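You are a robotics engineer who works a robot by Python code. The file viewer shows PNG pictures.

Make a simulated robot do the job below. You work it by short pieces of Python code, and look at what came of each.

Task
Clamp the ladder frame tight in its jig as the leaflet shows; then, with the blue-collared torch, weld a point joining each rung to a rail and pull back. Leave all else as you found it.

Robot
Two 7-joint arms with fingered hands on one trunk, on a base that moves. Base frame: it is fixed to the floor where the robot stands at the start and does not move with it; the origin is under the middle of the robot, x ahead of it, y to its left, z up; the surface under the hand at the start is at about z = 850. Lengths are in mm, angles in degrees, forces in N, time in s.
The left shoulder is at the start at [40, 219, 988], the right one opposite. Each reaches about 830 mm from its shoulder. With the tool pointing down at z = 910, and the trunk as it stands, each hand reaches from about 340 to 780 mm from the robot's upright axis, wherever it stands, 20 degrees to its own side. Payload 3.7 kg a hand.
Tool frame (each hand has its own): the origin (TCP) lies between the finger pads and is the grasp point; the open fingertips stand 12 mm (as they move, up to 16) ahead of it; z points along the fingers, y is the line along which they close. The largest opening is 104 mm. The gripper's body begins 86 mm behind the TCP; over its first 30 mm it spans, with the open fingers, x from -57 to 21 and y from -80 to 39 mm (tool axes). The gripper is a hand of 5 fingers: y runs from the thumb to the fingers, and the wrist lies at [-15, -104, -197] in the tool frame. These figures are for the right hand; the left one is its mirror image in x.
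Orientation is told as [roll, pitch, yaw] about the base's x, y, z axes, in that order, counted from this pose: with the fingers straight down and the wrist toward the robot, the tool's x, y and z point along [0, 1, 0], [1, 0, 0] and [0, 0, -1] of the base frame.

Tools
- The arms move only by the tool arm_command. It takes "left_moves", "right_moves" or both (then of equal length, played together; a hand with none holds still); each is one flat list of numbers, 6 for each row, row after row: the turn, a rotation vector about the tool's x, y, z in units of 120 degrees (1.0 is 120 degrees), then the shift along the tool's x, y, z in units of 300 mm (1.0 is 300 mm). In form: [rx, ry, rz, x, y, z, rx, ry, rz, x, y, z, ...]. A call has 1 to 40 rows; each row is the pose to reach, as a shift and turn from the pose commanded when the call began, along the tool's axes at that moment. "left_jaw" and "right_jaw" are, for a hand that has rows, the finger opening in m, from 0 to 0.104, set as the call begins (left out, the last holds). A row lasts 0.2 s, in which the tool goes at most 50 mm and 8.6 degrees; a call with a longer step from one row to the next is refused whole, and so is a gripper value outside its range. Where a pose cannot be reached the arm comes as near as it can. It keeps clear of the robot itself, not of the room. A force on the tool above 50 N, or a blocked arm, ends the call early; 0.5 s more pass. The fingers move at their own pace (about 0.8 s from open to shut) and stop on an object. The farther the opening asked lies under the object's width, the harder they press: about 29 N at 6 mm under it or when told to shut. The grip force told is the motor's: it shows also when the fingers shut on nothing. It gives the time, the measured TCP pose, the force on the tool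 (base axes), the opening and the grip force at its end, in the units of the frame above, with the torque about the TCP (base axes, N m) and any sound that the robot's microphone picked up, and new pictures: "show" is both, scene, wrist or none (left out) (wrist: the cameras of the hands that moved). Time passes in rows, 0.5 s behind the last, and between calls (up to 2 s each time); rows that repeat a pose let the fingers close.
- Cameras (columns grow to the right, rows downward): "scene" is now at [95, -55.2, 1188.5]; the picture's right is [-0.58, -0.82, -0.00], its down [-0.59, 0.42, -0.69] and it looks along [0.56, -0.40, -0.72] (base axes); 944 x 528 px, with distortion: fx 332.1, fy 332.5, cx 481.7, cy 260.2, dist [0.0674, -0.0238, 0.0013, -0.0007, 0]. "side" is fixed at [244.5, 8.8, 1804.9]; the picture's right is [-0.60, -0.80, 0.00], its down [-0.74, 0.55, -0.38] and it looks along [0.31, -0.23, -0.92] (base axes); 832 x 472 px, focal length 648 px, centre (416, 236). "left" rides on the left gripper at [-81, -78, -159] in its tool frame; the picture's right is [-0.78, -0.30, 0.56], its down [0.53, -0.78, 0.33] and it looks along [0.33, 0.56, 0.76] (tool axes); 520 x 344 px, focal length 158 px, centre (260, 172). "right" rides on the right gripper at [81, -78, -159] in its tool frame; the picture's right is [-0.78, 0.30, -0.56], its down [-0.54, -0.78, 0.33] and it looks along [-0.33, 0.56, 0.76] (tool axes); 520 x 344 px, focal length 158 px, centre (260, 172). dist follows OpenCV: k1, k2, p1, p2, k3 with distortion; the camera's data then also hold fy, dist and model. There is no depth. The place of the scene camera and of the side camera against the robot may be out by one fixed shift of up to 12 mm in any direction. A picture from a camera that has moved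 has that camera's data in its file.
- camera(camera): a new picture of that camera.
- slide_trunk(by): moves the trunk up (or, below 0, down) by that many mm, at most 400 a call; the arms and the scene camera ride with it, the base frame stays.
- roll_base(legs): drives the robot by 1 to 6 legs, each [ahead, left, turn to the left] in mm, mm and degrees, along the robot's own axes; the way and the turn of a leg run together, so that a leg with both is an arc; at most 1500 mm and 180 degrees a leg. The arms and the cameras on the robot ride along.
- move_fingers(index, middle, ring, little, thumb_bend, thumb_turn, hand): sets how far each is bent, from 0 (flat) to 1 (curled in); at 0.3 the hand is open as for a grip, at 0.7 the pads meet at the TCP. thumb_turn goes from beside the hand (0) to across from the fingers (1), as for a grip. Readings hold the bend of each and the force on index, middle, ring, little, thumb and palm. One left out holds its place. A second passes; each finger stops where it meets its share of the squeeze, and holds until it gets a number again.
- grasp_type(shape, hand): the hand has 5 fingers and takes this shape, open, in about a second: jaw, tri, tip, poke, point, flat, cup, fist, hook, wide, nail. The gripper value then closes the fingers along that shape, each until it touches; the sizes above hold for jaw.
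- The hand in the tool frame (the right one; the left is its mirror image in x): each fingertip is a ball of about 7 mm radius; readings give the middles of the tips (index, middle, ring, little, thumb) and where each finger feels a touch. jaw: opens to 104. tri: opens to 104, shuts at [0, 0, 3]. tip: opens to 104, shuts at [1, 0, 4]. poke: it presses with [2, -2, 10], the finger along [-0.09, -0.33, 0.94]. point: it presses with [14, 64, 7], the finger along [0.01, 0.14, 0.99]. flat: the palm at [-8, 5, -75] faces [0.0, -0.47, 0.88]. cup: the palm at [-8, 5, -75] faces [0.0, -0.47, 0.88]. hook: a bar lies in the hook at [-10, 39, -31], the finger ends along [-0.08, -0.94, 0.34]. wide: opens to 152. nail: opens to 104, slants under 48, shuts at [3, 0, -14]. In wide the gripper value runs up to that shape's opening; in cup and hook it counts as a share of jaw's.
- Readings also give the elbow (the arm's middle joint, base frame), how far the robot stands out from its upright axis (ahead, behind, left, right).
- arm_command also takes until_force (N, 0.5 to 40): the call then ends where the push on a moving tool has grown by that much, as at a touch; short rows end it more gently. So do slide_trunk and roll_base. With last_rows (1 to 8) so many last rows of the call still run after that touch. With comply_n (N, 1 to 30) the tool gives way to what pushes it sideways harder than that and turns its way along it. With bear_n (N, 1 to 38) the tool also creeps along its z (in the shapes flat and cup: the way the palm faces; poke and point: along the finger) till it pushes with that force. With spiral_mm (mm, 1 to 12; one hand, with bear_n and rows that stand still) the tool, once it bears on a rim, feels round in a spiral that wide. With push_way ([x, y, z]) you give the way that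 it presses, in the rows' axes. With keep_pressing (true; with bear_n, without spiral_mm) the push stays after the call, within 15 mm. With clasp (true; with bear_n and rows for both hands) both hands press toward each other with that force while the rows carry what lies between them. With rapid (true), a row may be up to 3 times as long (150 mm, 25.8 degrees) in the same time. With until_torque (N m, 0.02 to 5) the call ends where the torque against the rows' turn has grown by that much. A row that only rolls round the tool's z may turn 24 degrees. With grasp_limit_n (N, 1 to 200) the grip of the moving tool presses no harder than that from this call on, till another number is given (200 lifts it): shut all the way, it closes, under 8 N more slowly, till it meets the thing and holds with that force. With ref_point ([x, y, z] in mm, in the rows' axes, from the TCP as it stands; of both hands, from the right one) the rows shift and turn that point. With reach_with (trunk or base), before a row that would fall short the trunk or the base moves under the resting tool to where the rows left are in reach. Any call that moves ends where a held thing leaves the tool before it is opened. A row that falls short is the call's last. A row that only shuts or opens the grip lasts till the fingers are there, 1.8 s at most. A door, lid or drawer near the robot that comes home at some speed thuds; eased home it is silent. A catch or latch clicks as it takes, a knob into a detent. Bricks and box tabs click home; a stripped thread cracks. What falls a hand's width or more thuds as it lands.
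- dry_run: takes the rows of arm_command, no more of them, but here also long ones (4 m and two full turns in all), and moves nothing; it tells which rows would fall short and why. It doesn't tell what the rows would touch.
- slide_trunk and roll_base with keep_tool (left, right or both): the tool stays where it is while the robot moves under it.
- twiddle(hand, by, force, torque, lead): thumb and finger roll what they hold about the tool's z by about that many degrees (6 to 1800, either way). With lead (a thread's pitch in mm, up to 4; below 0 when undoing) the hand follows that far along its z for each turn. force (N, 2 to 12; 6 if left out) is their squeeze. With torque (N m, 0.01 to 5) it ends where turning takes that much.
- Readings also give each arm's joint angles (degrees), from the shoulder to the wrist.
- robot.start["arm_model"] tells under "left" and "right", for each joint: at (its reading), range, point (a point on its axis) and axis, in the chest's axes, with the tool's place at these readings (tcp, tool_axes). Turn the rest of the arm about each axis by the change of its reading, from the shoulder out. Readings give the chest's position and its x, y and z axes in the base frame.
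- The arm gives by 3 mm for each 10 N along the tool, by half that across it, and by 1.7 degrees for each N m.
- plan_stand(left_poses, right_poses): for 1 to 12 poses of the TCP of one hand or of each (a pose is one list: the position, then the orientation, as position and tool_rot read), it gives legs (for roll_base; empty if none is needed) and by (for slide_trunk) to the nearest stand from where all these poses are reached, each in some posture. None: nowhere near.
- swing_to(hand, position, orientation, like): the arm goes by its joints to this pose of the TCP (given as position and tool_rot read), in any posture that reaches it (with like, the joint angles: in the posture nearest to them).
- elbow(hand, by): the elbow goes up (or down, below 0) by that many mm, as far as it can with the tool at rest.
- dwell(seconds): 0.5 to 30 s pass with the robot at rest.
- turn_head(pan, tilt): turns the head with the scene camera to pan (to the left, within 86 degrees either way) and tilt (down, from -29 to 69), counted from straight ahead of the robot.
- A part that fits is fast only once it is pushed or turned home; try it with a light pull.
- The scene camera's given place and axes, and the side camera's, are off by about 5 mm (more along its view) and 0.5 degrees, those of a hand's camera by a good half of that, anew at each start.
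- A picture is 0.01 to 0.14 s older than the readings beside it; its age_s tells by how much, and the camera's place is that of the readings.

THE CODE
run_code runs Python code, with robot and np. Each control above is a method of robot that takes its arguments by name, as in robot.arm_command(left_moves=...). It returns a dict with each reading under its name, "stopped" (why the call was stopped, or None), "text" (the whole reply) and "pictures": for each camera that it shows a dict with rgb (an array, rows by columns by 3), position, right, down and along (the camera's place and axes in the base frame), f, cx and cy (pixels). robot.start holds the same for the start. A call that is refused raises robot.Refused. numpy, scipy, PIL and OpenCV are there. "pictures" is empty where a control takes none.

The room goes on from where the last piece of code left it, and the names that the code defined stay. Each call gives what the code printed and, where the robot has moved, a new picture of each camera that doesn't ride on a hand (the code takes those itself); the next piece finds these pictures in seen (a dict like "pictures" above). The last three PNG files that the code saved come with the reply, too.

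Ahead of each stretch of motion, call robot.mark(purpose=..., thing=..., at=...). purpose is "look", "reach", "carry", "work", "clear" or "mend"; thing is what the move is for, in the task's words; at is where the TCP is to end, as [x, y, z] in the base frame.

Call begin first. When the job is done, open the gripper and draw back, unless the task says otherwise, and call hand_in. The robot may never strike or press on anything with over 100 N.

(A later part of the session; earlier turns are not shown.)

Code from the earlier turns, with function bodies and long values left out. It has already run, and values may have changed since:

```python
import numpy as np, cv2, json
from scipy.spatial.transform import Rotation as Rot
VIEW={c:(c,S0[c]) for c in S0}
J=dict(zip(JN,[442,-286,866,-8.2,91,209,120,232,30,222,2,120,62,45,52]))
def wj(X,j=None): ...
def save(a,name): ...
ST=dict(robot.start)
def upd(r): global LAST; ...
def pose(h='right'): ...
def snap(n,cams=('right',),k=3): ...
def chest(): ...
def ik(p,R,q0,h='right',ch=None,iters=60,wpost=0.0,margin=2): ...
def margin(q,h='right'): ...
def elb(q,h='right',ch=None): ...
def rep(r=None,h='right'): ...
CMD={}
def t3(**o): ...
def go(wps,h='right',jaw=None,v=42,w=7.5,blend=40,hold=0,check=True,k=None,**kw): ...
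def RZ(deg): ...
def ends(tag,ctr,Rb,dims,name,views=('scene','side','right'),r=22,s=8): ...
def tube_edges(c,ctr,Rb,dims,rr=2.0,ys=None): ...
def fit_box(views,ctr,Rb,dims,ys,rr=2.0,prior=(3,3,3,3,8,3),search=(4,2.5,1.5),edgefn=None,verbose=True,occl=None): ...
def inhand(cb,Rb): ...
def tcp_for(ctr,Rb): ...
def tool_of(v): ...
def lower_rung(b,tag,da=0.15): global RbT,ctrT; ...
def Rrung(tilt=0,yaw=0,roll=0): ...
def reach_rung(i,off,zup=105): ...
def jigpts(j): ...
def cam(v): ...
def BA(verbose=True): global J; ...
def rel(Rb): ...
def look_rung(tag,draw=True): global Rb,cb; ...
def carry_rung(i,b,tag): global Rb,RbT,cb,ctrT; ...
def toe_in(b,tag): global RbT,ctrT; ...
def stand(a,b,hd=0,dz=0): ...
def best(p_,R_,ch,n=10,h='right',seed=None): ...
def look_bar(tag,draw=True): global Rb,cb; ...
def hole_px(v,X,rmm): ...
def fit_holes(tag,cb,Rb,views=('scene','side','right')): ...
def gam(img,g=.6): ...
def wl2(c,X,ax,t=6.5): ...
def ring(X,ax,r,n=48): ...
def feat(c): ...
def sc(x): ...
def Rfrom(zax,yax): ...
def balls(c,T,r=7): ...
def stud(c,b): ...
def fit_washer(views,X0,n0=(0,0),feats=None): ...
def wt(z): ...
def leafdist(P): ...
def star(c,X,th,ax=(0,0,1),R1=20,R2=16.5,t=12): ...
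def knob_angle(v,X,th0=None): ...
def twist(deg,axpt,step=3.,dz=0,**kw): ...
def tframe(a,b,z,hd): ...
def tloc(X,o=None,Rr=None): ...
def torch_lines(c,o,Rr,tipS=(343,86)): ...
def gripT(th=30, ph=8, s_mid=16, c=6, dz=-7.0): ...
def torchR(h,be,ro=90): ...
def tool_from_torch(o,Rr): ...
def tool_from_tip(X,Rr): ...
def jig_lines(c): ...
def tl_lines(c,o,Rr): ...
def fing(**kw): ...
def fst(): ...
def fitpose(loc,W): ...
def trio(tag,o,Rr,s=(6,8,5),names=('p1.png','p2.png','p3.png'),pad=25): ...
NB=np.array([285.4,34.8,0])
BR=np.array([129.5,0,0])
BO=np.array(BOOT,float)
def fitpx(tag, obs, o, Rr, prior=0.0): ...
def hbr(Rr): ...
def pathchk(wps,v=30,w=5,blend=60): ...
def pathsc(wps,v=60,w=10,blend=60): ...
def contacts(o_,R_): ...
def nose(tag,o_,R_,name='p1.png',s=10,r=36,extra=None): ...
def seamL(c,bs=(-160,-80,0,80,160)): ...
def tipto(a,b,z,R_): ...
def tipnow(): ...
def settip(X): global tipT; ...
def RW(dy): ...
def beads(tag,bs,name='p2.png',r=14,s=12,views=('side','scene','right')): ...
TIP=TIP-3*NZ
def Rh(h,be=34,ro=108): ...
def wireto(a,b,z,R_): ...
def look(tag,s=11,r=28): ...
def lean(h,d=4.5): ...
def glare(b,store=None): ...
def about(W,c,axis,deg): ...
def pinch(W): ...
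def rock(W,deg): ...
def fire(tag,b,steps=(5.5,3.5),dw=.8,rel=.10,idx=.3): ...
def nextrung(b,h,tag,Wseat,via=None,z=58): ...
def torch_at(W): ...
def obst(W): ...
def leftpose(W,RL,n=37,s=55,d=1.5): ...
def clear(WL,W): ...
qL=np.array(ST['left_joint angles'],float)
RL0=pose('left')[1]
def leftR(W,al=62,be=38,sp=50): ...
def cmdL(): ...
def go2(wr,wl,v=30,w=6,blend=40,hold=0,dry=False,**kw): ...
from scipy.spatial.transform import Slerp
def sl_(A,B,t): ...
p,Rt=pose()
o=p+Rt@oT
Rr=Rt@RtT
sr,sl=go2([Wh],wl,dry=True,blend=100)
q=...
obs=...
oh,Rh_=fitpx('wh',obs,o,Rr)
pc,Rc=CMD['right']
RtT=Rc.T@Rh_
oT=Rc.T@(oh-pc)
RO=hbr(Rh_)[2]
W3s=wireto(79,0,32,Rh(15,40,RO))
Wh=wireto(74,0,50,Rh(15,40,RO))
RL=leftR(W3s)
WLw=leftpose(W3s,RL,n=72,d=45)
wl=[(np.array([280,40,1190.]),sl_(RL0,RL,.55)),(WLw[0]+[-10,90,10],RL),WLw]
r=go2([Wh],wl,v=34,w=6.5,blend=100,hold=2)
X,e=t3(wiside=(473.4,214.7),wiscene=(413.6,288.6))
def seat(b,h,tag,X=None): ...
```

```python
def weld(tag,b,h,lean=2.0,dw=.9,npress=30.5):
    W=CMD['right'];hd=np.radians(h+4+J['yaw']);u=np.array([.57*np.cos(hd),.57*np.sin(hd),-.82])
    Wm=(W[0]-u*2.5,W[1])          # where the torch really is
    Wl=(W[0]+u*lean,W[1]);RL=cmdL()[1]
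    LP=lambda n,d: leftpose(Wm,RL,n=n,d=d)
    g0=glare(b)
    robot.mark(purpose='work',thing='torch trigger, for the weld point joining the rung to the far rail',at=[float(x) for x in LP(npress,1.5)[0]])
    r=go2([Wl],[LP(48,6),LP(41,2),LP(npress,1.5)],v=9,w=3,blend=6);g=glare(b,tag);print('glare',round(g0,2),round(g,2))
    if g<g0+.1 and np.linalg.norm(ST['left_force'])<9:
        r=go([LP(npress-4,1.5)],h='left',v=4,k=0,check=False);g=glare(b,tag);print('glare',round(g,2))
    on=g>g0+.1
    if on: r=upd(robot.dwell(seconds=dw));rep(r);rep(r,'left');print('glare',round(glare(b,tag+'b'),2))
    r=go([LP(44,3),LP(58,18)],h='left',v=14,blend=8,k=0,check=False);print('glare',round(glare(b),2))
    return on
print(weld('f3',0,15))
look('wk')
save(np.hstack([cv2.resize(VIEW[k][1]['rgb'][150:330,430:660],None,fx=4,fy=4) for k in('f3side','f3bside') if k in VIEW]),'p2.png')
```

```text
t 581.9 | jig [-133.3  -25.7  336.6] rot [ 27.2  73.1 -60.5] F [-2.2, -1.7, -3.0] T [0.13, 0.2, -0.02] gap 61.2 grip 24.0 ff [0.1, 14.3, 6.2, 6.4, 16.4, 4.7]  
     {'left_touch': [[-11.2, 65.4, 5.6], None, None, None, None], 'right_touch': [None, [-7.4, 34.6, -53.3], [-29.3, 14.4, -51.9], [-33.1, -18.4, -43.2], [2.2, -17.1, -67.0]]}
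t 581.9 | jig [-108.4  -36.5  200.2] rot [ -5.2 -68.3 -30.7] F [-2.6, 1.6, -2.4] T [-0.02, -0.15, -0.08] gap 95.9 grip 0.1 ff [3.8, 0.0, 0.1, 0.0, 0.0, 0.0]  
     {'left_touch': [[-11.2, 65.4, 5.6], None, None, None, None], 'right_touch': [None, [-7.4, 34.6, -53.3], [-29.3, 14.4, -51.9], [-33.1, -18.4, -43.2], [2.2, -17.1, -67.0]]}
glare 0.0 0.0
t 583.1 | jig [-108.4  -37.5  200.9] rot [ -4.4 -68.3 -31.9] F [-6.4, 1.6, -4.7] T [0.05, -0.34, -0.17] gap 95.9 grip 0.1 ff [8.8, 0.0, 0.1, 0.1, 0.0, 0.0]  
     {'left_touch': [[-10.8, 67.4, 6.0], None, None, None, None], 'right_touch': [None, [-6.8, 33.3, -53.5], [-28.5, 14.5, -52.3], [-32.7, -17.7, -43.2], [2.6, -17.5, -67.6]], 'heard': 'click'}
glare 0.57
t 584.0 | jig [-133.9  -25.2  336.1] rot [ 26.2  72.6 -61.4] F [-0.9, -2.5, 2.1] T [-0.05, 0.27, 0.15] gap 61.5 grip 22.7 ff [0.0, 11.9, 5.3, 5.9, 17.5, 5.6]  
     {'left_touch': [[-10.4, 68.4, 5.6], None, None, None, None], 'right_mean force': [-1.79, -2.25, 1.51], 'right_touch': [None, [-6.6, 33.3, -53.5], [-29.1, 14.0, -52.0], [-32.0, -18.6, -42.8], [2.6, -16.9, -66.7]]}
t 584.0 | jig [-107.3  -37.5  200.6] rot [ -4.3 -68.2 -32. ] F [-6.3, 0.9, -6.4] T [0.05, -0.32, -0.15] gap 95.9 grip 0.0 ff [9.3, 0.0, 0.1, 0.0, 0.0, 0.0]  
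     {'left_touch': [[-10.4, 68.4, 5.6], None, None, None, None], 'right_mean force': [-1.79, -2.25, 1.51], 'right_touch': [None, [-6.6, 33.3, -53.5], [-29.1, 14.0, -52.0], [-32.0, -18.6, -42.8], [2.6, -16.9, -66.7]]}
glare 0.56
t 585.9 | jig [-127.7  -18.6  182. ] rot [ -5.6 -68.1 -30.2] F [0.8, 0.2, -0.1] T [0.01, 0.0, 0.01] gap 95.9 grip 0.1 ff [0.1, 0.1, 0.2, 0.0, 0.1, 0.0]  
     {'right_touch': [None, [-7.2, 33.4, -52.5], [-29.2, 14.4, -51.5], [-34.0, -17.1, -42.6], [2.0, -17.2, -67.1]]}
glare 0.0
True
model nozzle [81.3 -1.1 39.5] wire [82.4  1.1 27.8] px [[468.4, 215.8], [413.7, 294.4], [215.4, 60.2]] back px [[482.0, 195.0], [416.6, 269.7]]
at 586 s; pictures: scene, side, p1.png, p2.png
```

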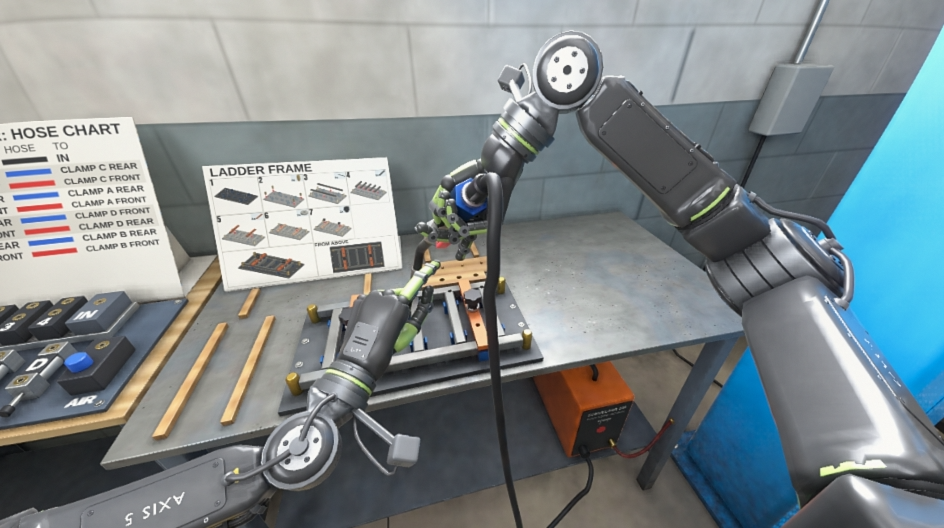

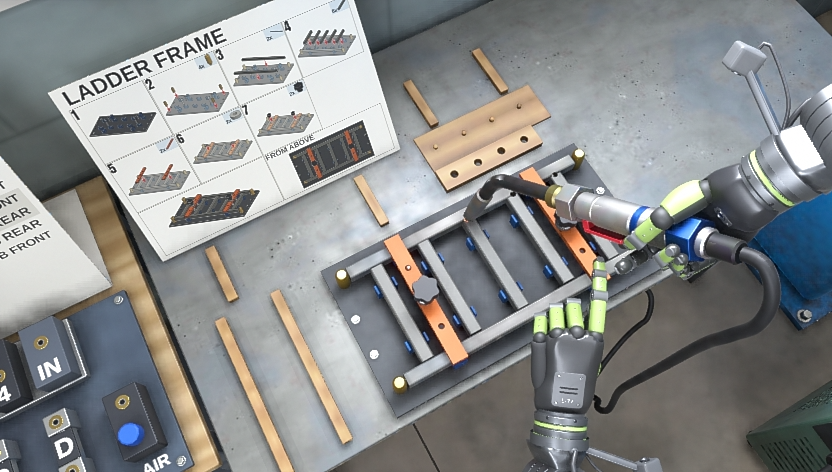

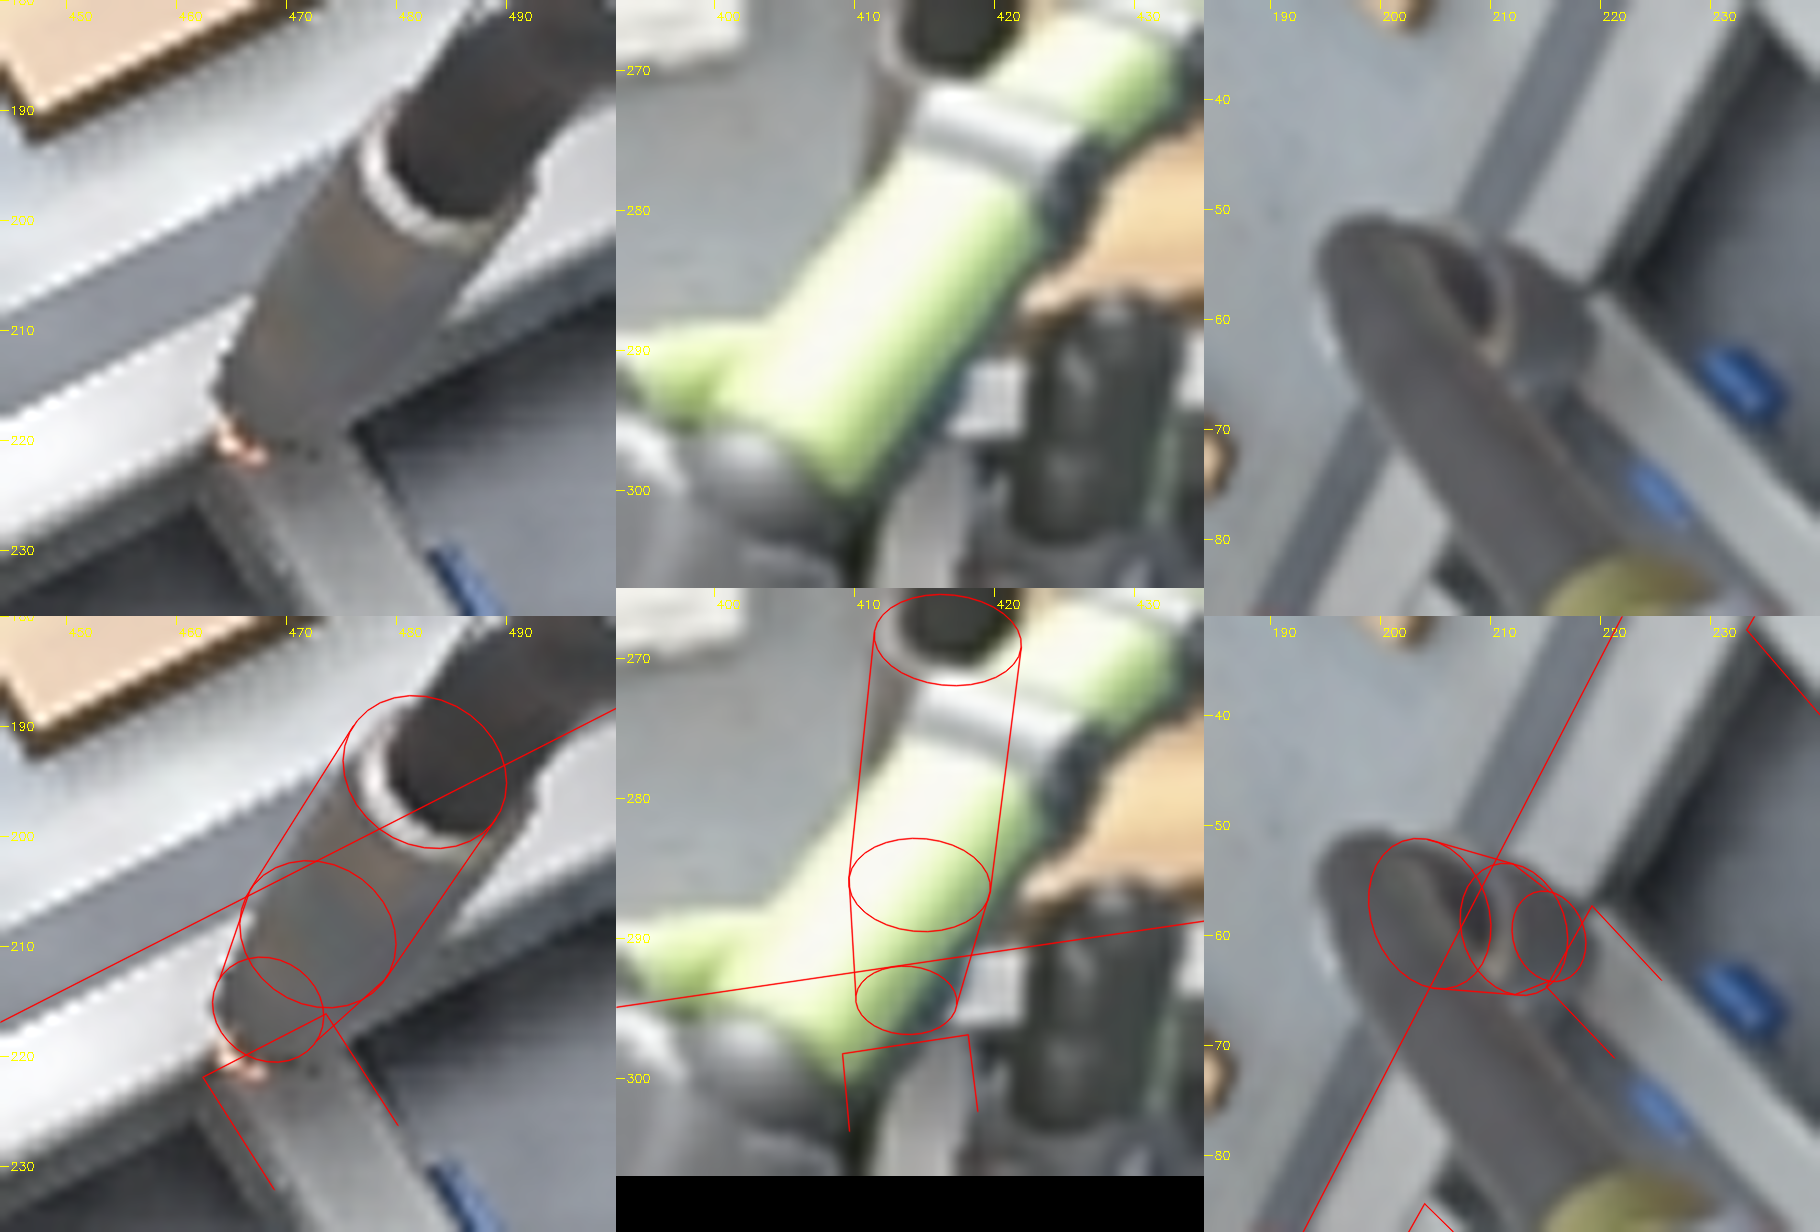

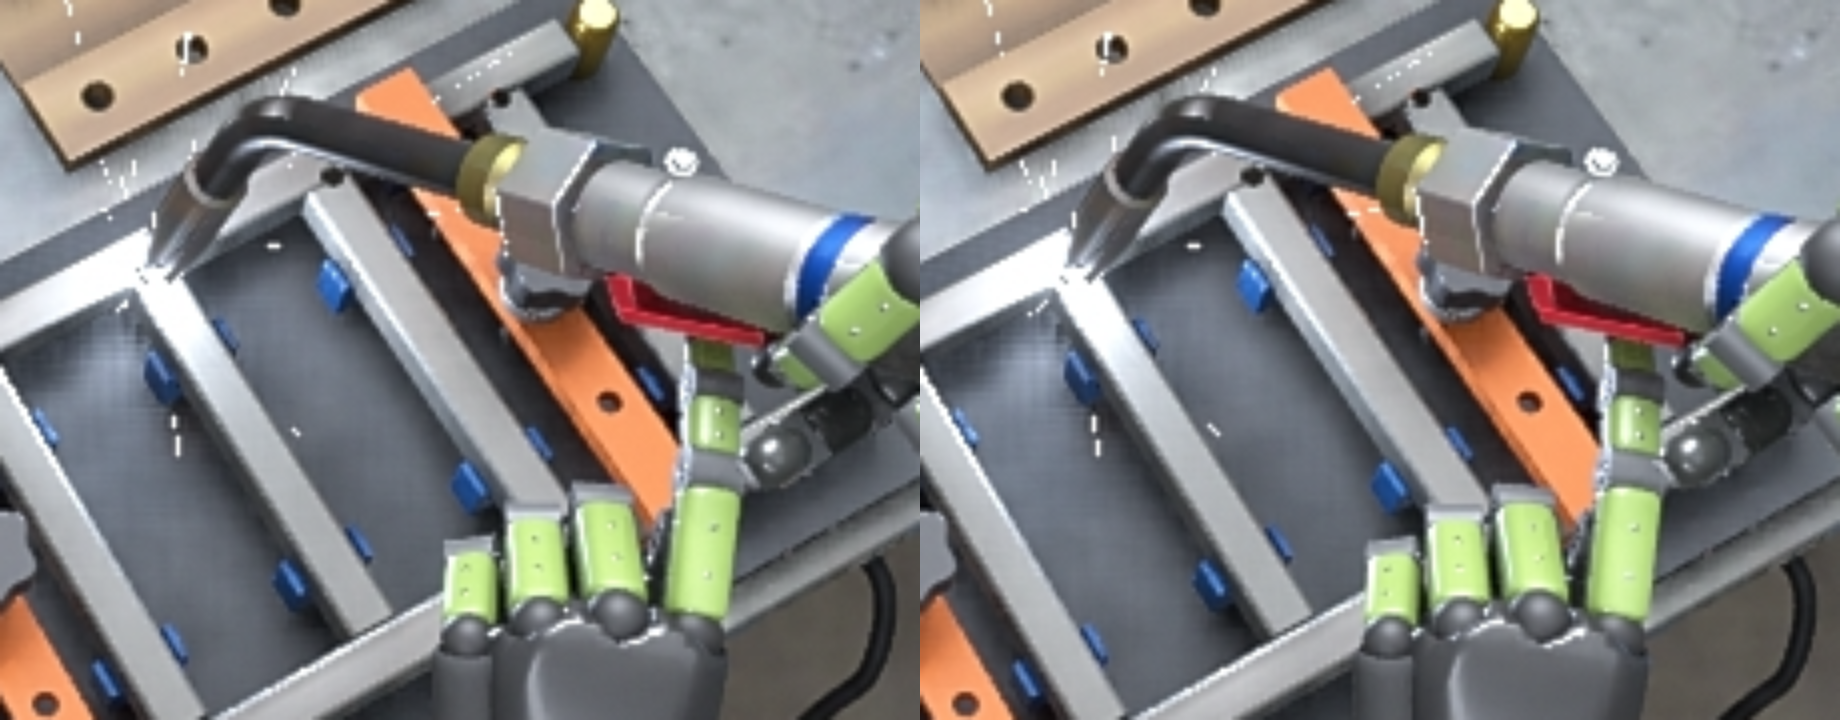

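```python
def onward(b,h,tag,via=()):
    W=CMD['right'];R_=Rh(h,40,RO);Ws=wireto(79,b,32,R_);Wh=wireto(75,b,48,R_);RL=cmdL()[1]
    up=(W[0]+np.array([-7,1,24.]),W[1])
    robot.mark(purpose='reach',thing='seam of the next rung and the far rail, with the torch wire',at=[float(x) for x in Wh[0]])
    L0=cmdL();WL=leftpose(Ws,RL,n=66,d=52)
    wl=[(L0[0]+np.array([-12,40,2.]),RL),WL]
    r=go2([up]+list(via)+[Wh],wl,v=14,w=2.5,blend=18,hold=2);fst()
    look(tag)
onward(80,20,'wl')
beads('wl',[-160,-80,0],s=20,views=('side','right'))
```

```text
t 589.0 | jig [-137.3   38.1  352.9] rot [ 28.   73.6 -55.1] F [0.1, 0.9, -11.7] T [0.46, 0.13, -0.02] gap 60.7 grip 25.0 ff [0.0, 15.9, 7.1, 6.5, 16.0, 5.0]  
     {'right_mean force': [0.12, -0.55, -11.12], 'right_touch': [None, [-6.4, 34.1, -53.0], [-29.3, 13.6, -52.7], [-33.6, -18.3, -43.1], [1.5, -17.1, -67.0]]}
t 589.0 | jig [-136.5   77.9  183.9] rot [ -5.7 -68.2 -30.2] F [0.4, -0.7, 0.1] T [-0.01, 0.0, -0.02] gap 95.9 grip 0.1 ff [0.0, 0.1, 0.1, 0.0, 0.1, 0.1]  
     {'right_mean force': [0.12, -0.55, -11.12], 'right_touch': [None, [-6.4, 34.1, -53.0], [-29.3, 13.6, -52.7], [-33.6, -18.3, -43.1], [1.5, -17.1, -67.0]]}
   bend [0.0, 0.66, 0.89, 0.88, 0.89, 0.94] tips [[9.7, 99.8, -30.0], [-10.4, 13.8, 1.7], [-22.7, -24.9, -37.7], [-34.3, -19.1, -42.3], [6.2, 25.5, -23.2]]
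   touch [None, [-6.4, 34.1, -53.0], [-29.3, 13.6, -52.7], [-33.6, -18.3, -43.1], [1.5, -17.1, -67.0]]
model nozzle [74.1 77.7 59.8] wire [75. 80. 48.] px [[425.8, 237.7], [375.9, 293.6], [217.3, 58.0]] back px [[436.8, 216.8], [376.9, 267.0]]
at 589 s; pictures: scene, side, p1.png, p2.png
```

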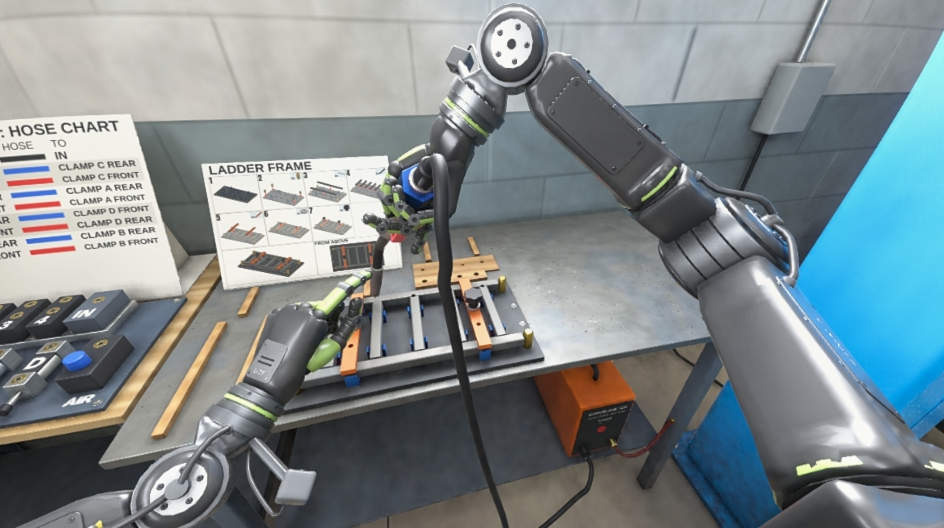

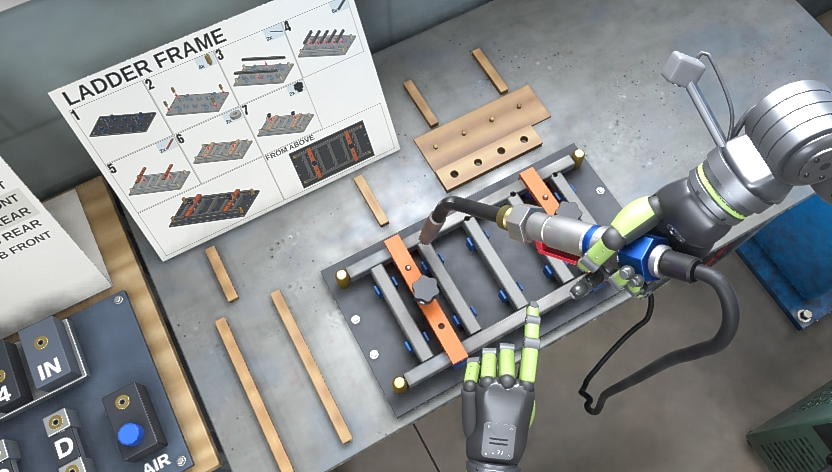

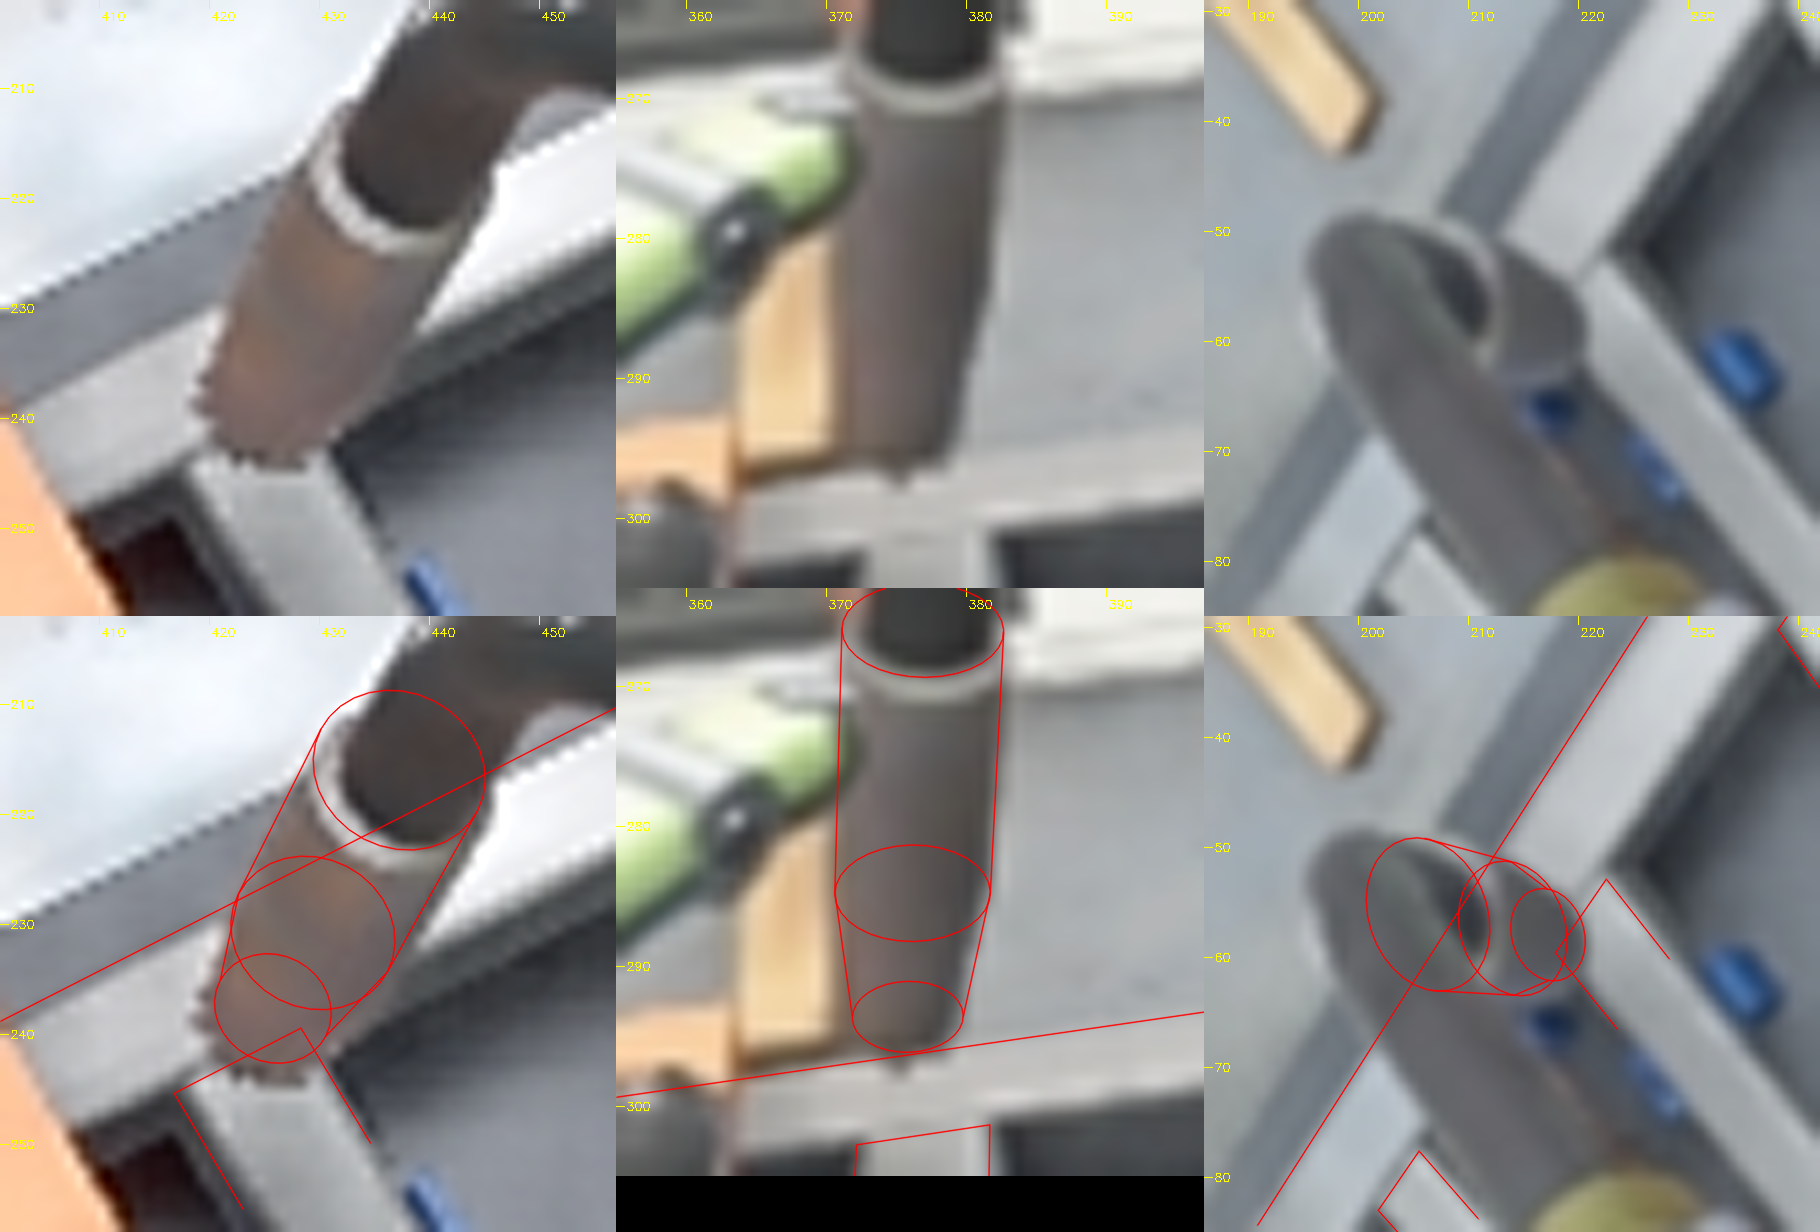

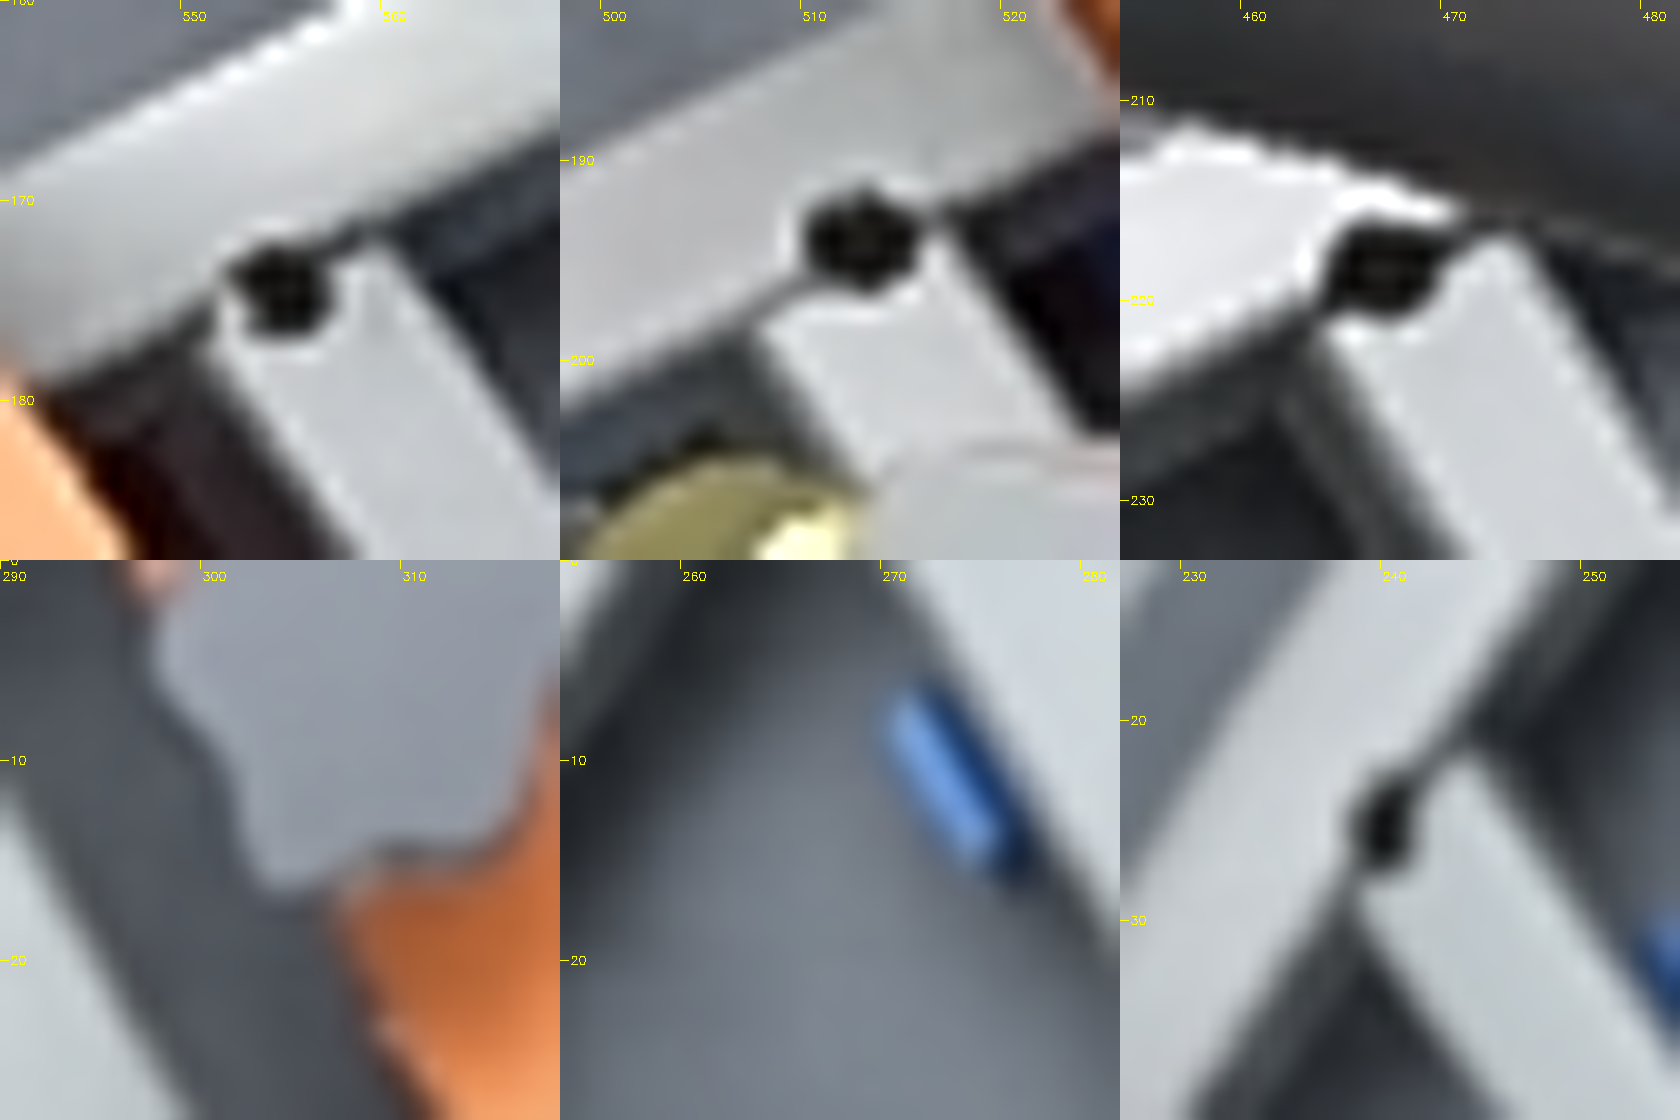

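```python
X,e=t3(wlside=(425.4,239.0),wlscene=(375.4,294.3));print(wj(X),e)
def seat(b,h,tag,X=None,pre=5.5):
    if X is not None: settip(X)
    R_=Rh(h,40,RO);hd=np.radians(h+4);u=np.array([.57*np.cos(hd),.57*np.sin(hd),-.82]);c=np.array([79.0,b-1,32.7])
    r=go([wireto(*(c-u*6),R_),wireto(*(c+u*pre),R_)],v=4,w=2,blend=4,k=0,hold=2);fst()
    look(tag)
seat(80,20,'wm',X)
```

```text
[72.94 78.96 58.85] [array([ 0.1, -0.1]), array([-0.1,  0.1])]
t 591.1 | jig [-130.8   36.2  337.2] rot [ 28.1  73.5 -55.2] F [-4.0, -1.3, -6.0] T [0.31, 0.13, -0.09] gap 60.7 grip 24.5 ff [0.0, 14.3, 6.0, 5.8, 16.2, 5.8]  
     {'right_mean force': [-3.02, -0.97, -5.99], 'right_touch': [None, [-6.1, 33.7, -52.8], [-29.5, 14.2, -52.0], [-33.0, -18.9, -43.1], [1.8, -16.8, -67.4]]}
   bend [0.0, 0.66, 0.89, 0.88, 0.89, 0.94] tips [[9.7, 99.8, -30.0], [-11.2, 13.0, 2.1], [-22.7, -24.9, -37.7], [-34.3, -19.1, -42.3], [6.2, 25.5, -23.2]]
   touch [None, [-6.1, 33.7, -52.8], [-29.5, 14.2, -52.0], [-33.0, -18.9, -43.1], [1.8, -16.8, -67.4]]
model nozzle [81.  78.  39.9] wire [81.9 80.3 28.2] px [[423.3, 239.1], [377.2, 298.8], [216.3, 58.7]] back px [[433.9, 218.8], [378.3, 273.2]]
at 591 s; pictures: scene, side, p1.png
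```

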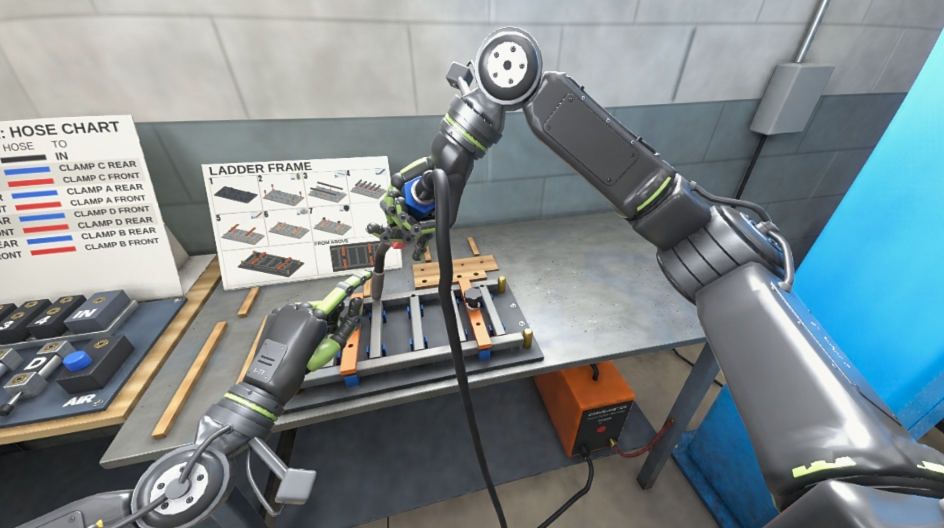

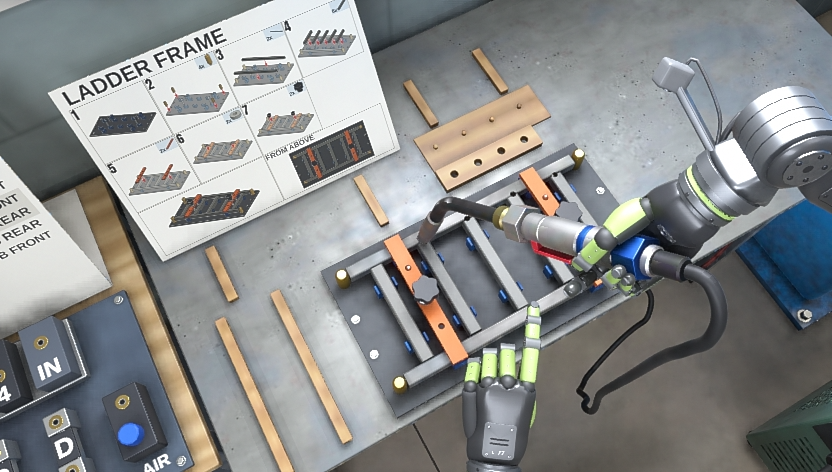

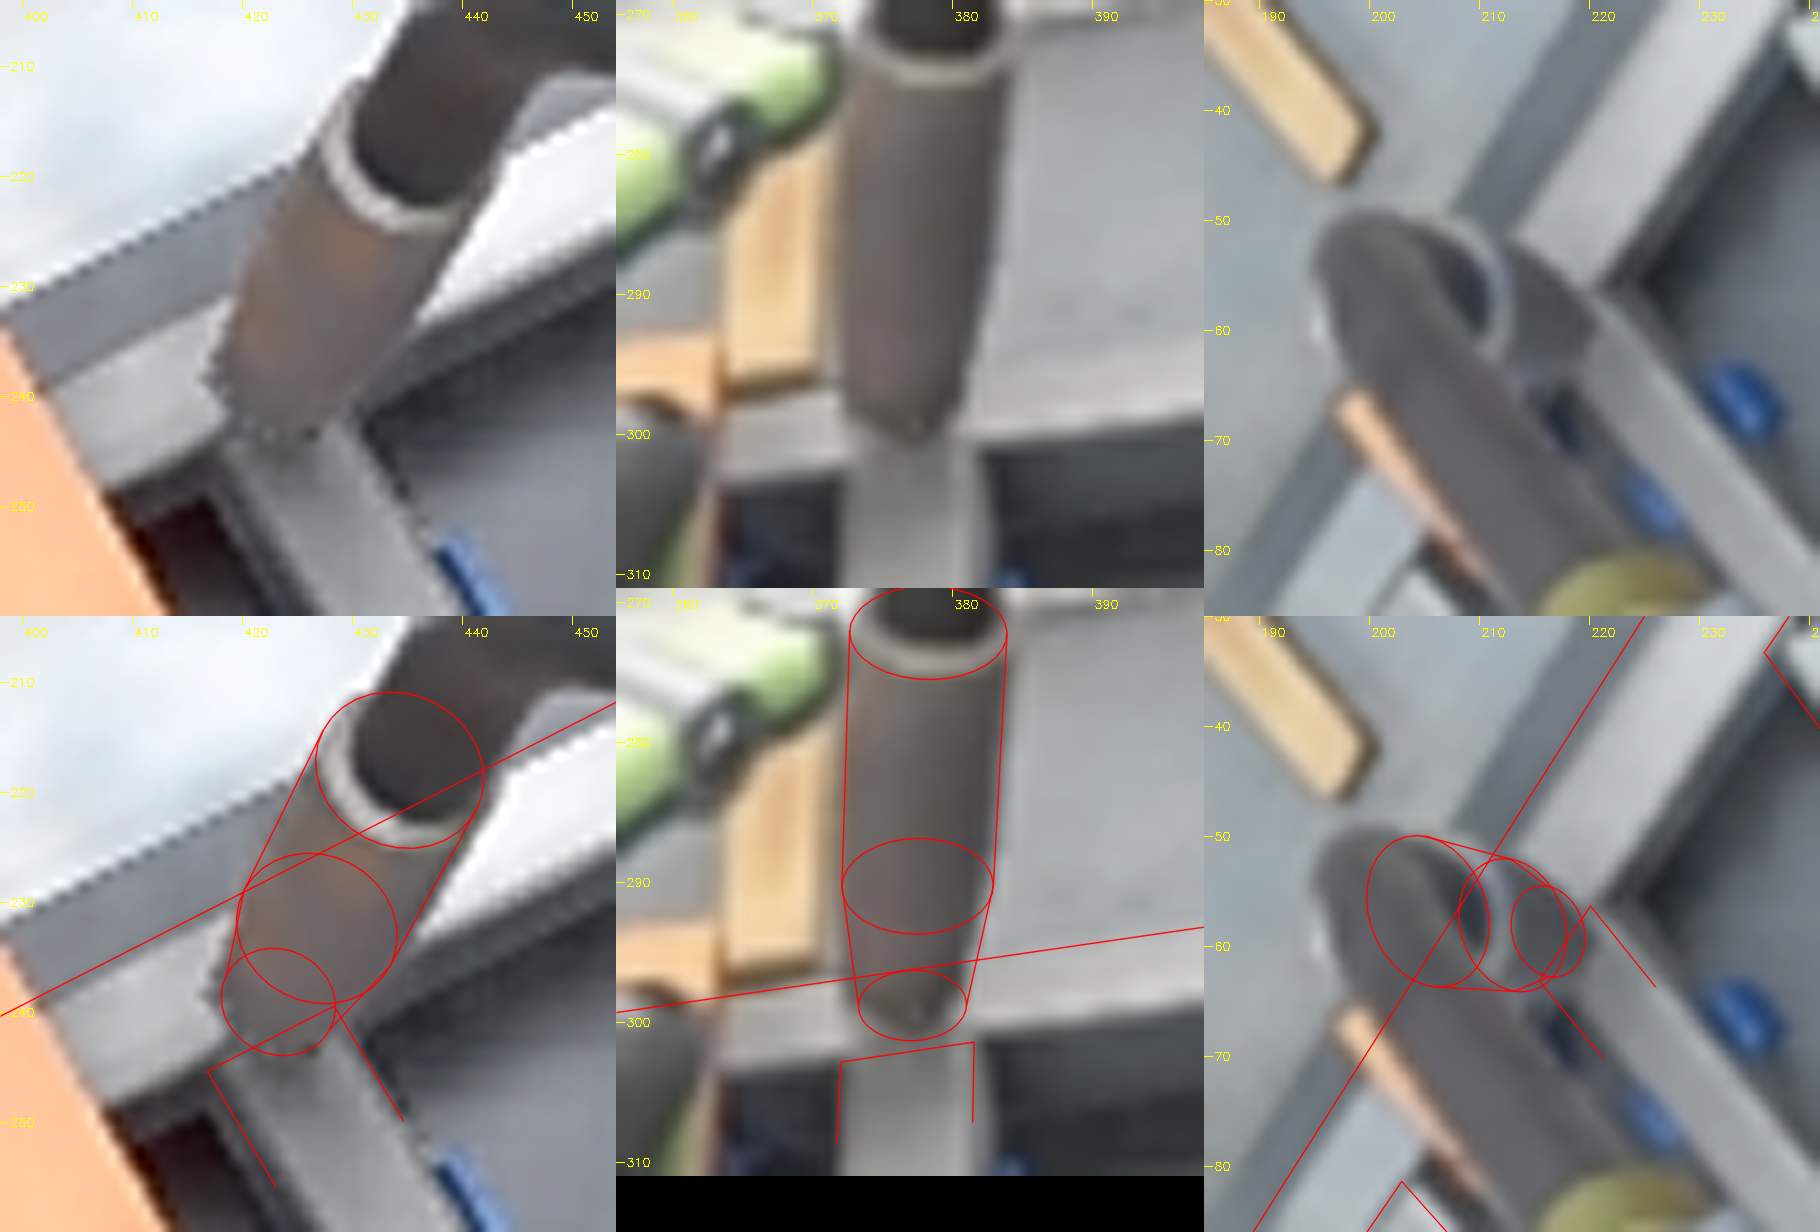

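```python
ok=weld('f4',80,20,lean=.3,dw=1.0,npress=27.3);print(ok)
look('wn')
save(np.hstack([cv2.resize(VIEW[k][1]['rgb'][170:350,380:610],None,fx=4,fy=4) for k in('f4side','f4bside') if k in VIEW]),'p2.png')
```

```text
t 593.8 | jig [-128.5   33.3  334.9] rot [ 27.4  73.3 -55.1] F [-0.7, -2.2, -2.1] T [0.17, 0.16, 0.1] gap 60.6 grip 23.6 ff [0.0, 12.9, 5.7, 5.4, 16.9, 6.6]  
     {'left_touch': [[-11.1, 65.1, 6.7], None, None, None, None], 'right_touch': [None, [-6.9, 32.6, -53.0], [-28.8, 13.8, -52.2], [-33.4, -18.5, -42.7], [2.2, -17.3, -68.0]]}
t 593.8 | jig [-99.9  26.2 203.3] rot [ -5.2 -68.3 -31. ] F [-4.7, 1.5, -3.4] T [-0.04, -0.22, -0.08] gap 95.9 grip 0.1 ff [5.8, 0.0, 0.0, 0.0, 0.1, 0.0]  
     {'left_touch': [[-11.1, 65.1, 6.7], None, None, None, None], 'right_touch': [None, [-6.9, 32.6, -53.0], [-28.8, 13.8, -52.2], [-33.4, -18.5, -42.7], [2.2, -17.3, -68.0]]}
glare 0.0 0.55
t 594.8 | jig [-128.5   33.6  334.7] rot [ 27.   73.1 -55.4] F [-1.4, -2.1, -1.2] T [0.06, 0.18, 0.07] gap 61.1 grip 23.4 ff [0.1, 12.4, 5.4, 5.6, 17.1, 6.2]  
     {'left_touch': [[-10.6, 67.3, 6.0], None, None, None, None], 'right_mean force': [-0.17, -2.48, -2.19], 'right_touch': [None, [-7.5, 32.8, -52.6], [-29.0, 14.2, -51.9], [-32.7, -17.9, -42.6], [1.6, -17.3, -68.5]], 'heard': 'click'}
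t 594.8 | jig [-100.7   24.7  200.7] rot [ -4.8 -68.  -31.3] F [-5.5, 0.9, -4.8] T [0.15, -0.22, -0.1] gap 95.9 grip 0.0 ff [6.6, 0.0, 0.0, 0.0, 0.0, 0.0]  
     {'left_touch': [[-10.6, 67.3, 6.0], None, None, None, None], 'right_mean force': [-0.17, -2.48, -2.19], 'right_touch': [None, [-7.5, 32.8, -52.6], [-29.0, 14.2, -51.9], [-32.7, -17.9, -42.6], [1.6, -17.3, -68.5]], 'heard': 'click'}
glare 0.54
t 596.7 | jig [-121.3   42.9  183.2] rot [ -5.5 -68.3 -30.2] F [-0.8, -0.4, -0.3] T [-0.01, 0.0, 0.03] gap 0.0 grip 0.0 ff [0.0, 0.1, 0.0, 0.0, 0.0, 0.1]  
     {'right_touch': [None, [-7.6, 33.2, -53.3], [-29.1, 13.3, -51.6], [-32.9, -18.3, -43.4], [2.0, -17.3, -68.3]]}
glare 0.0
True
model nozzle [81.1 78.1 39.7] wire [82.  80.3 27.9] px [[423.2, 239.1], [377.2, 299.3], [215.9, 59.5]] back px [[433.8, 218.8], [378.3, 273.8]]
at 597 s; pictures: scene, side, p1.png, p2.png
```

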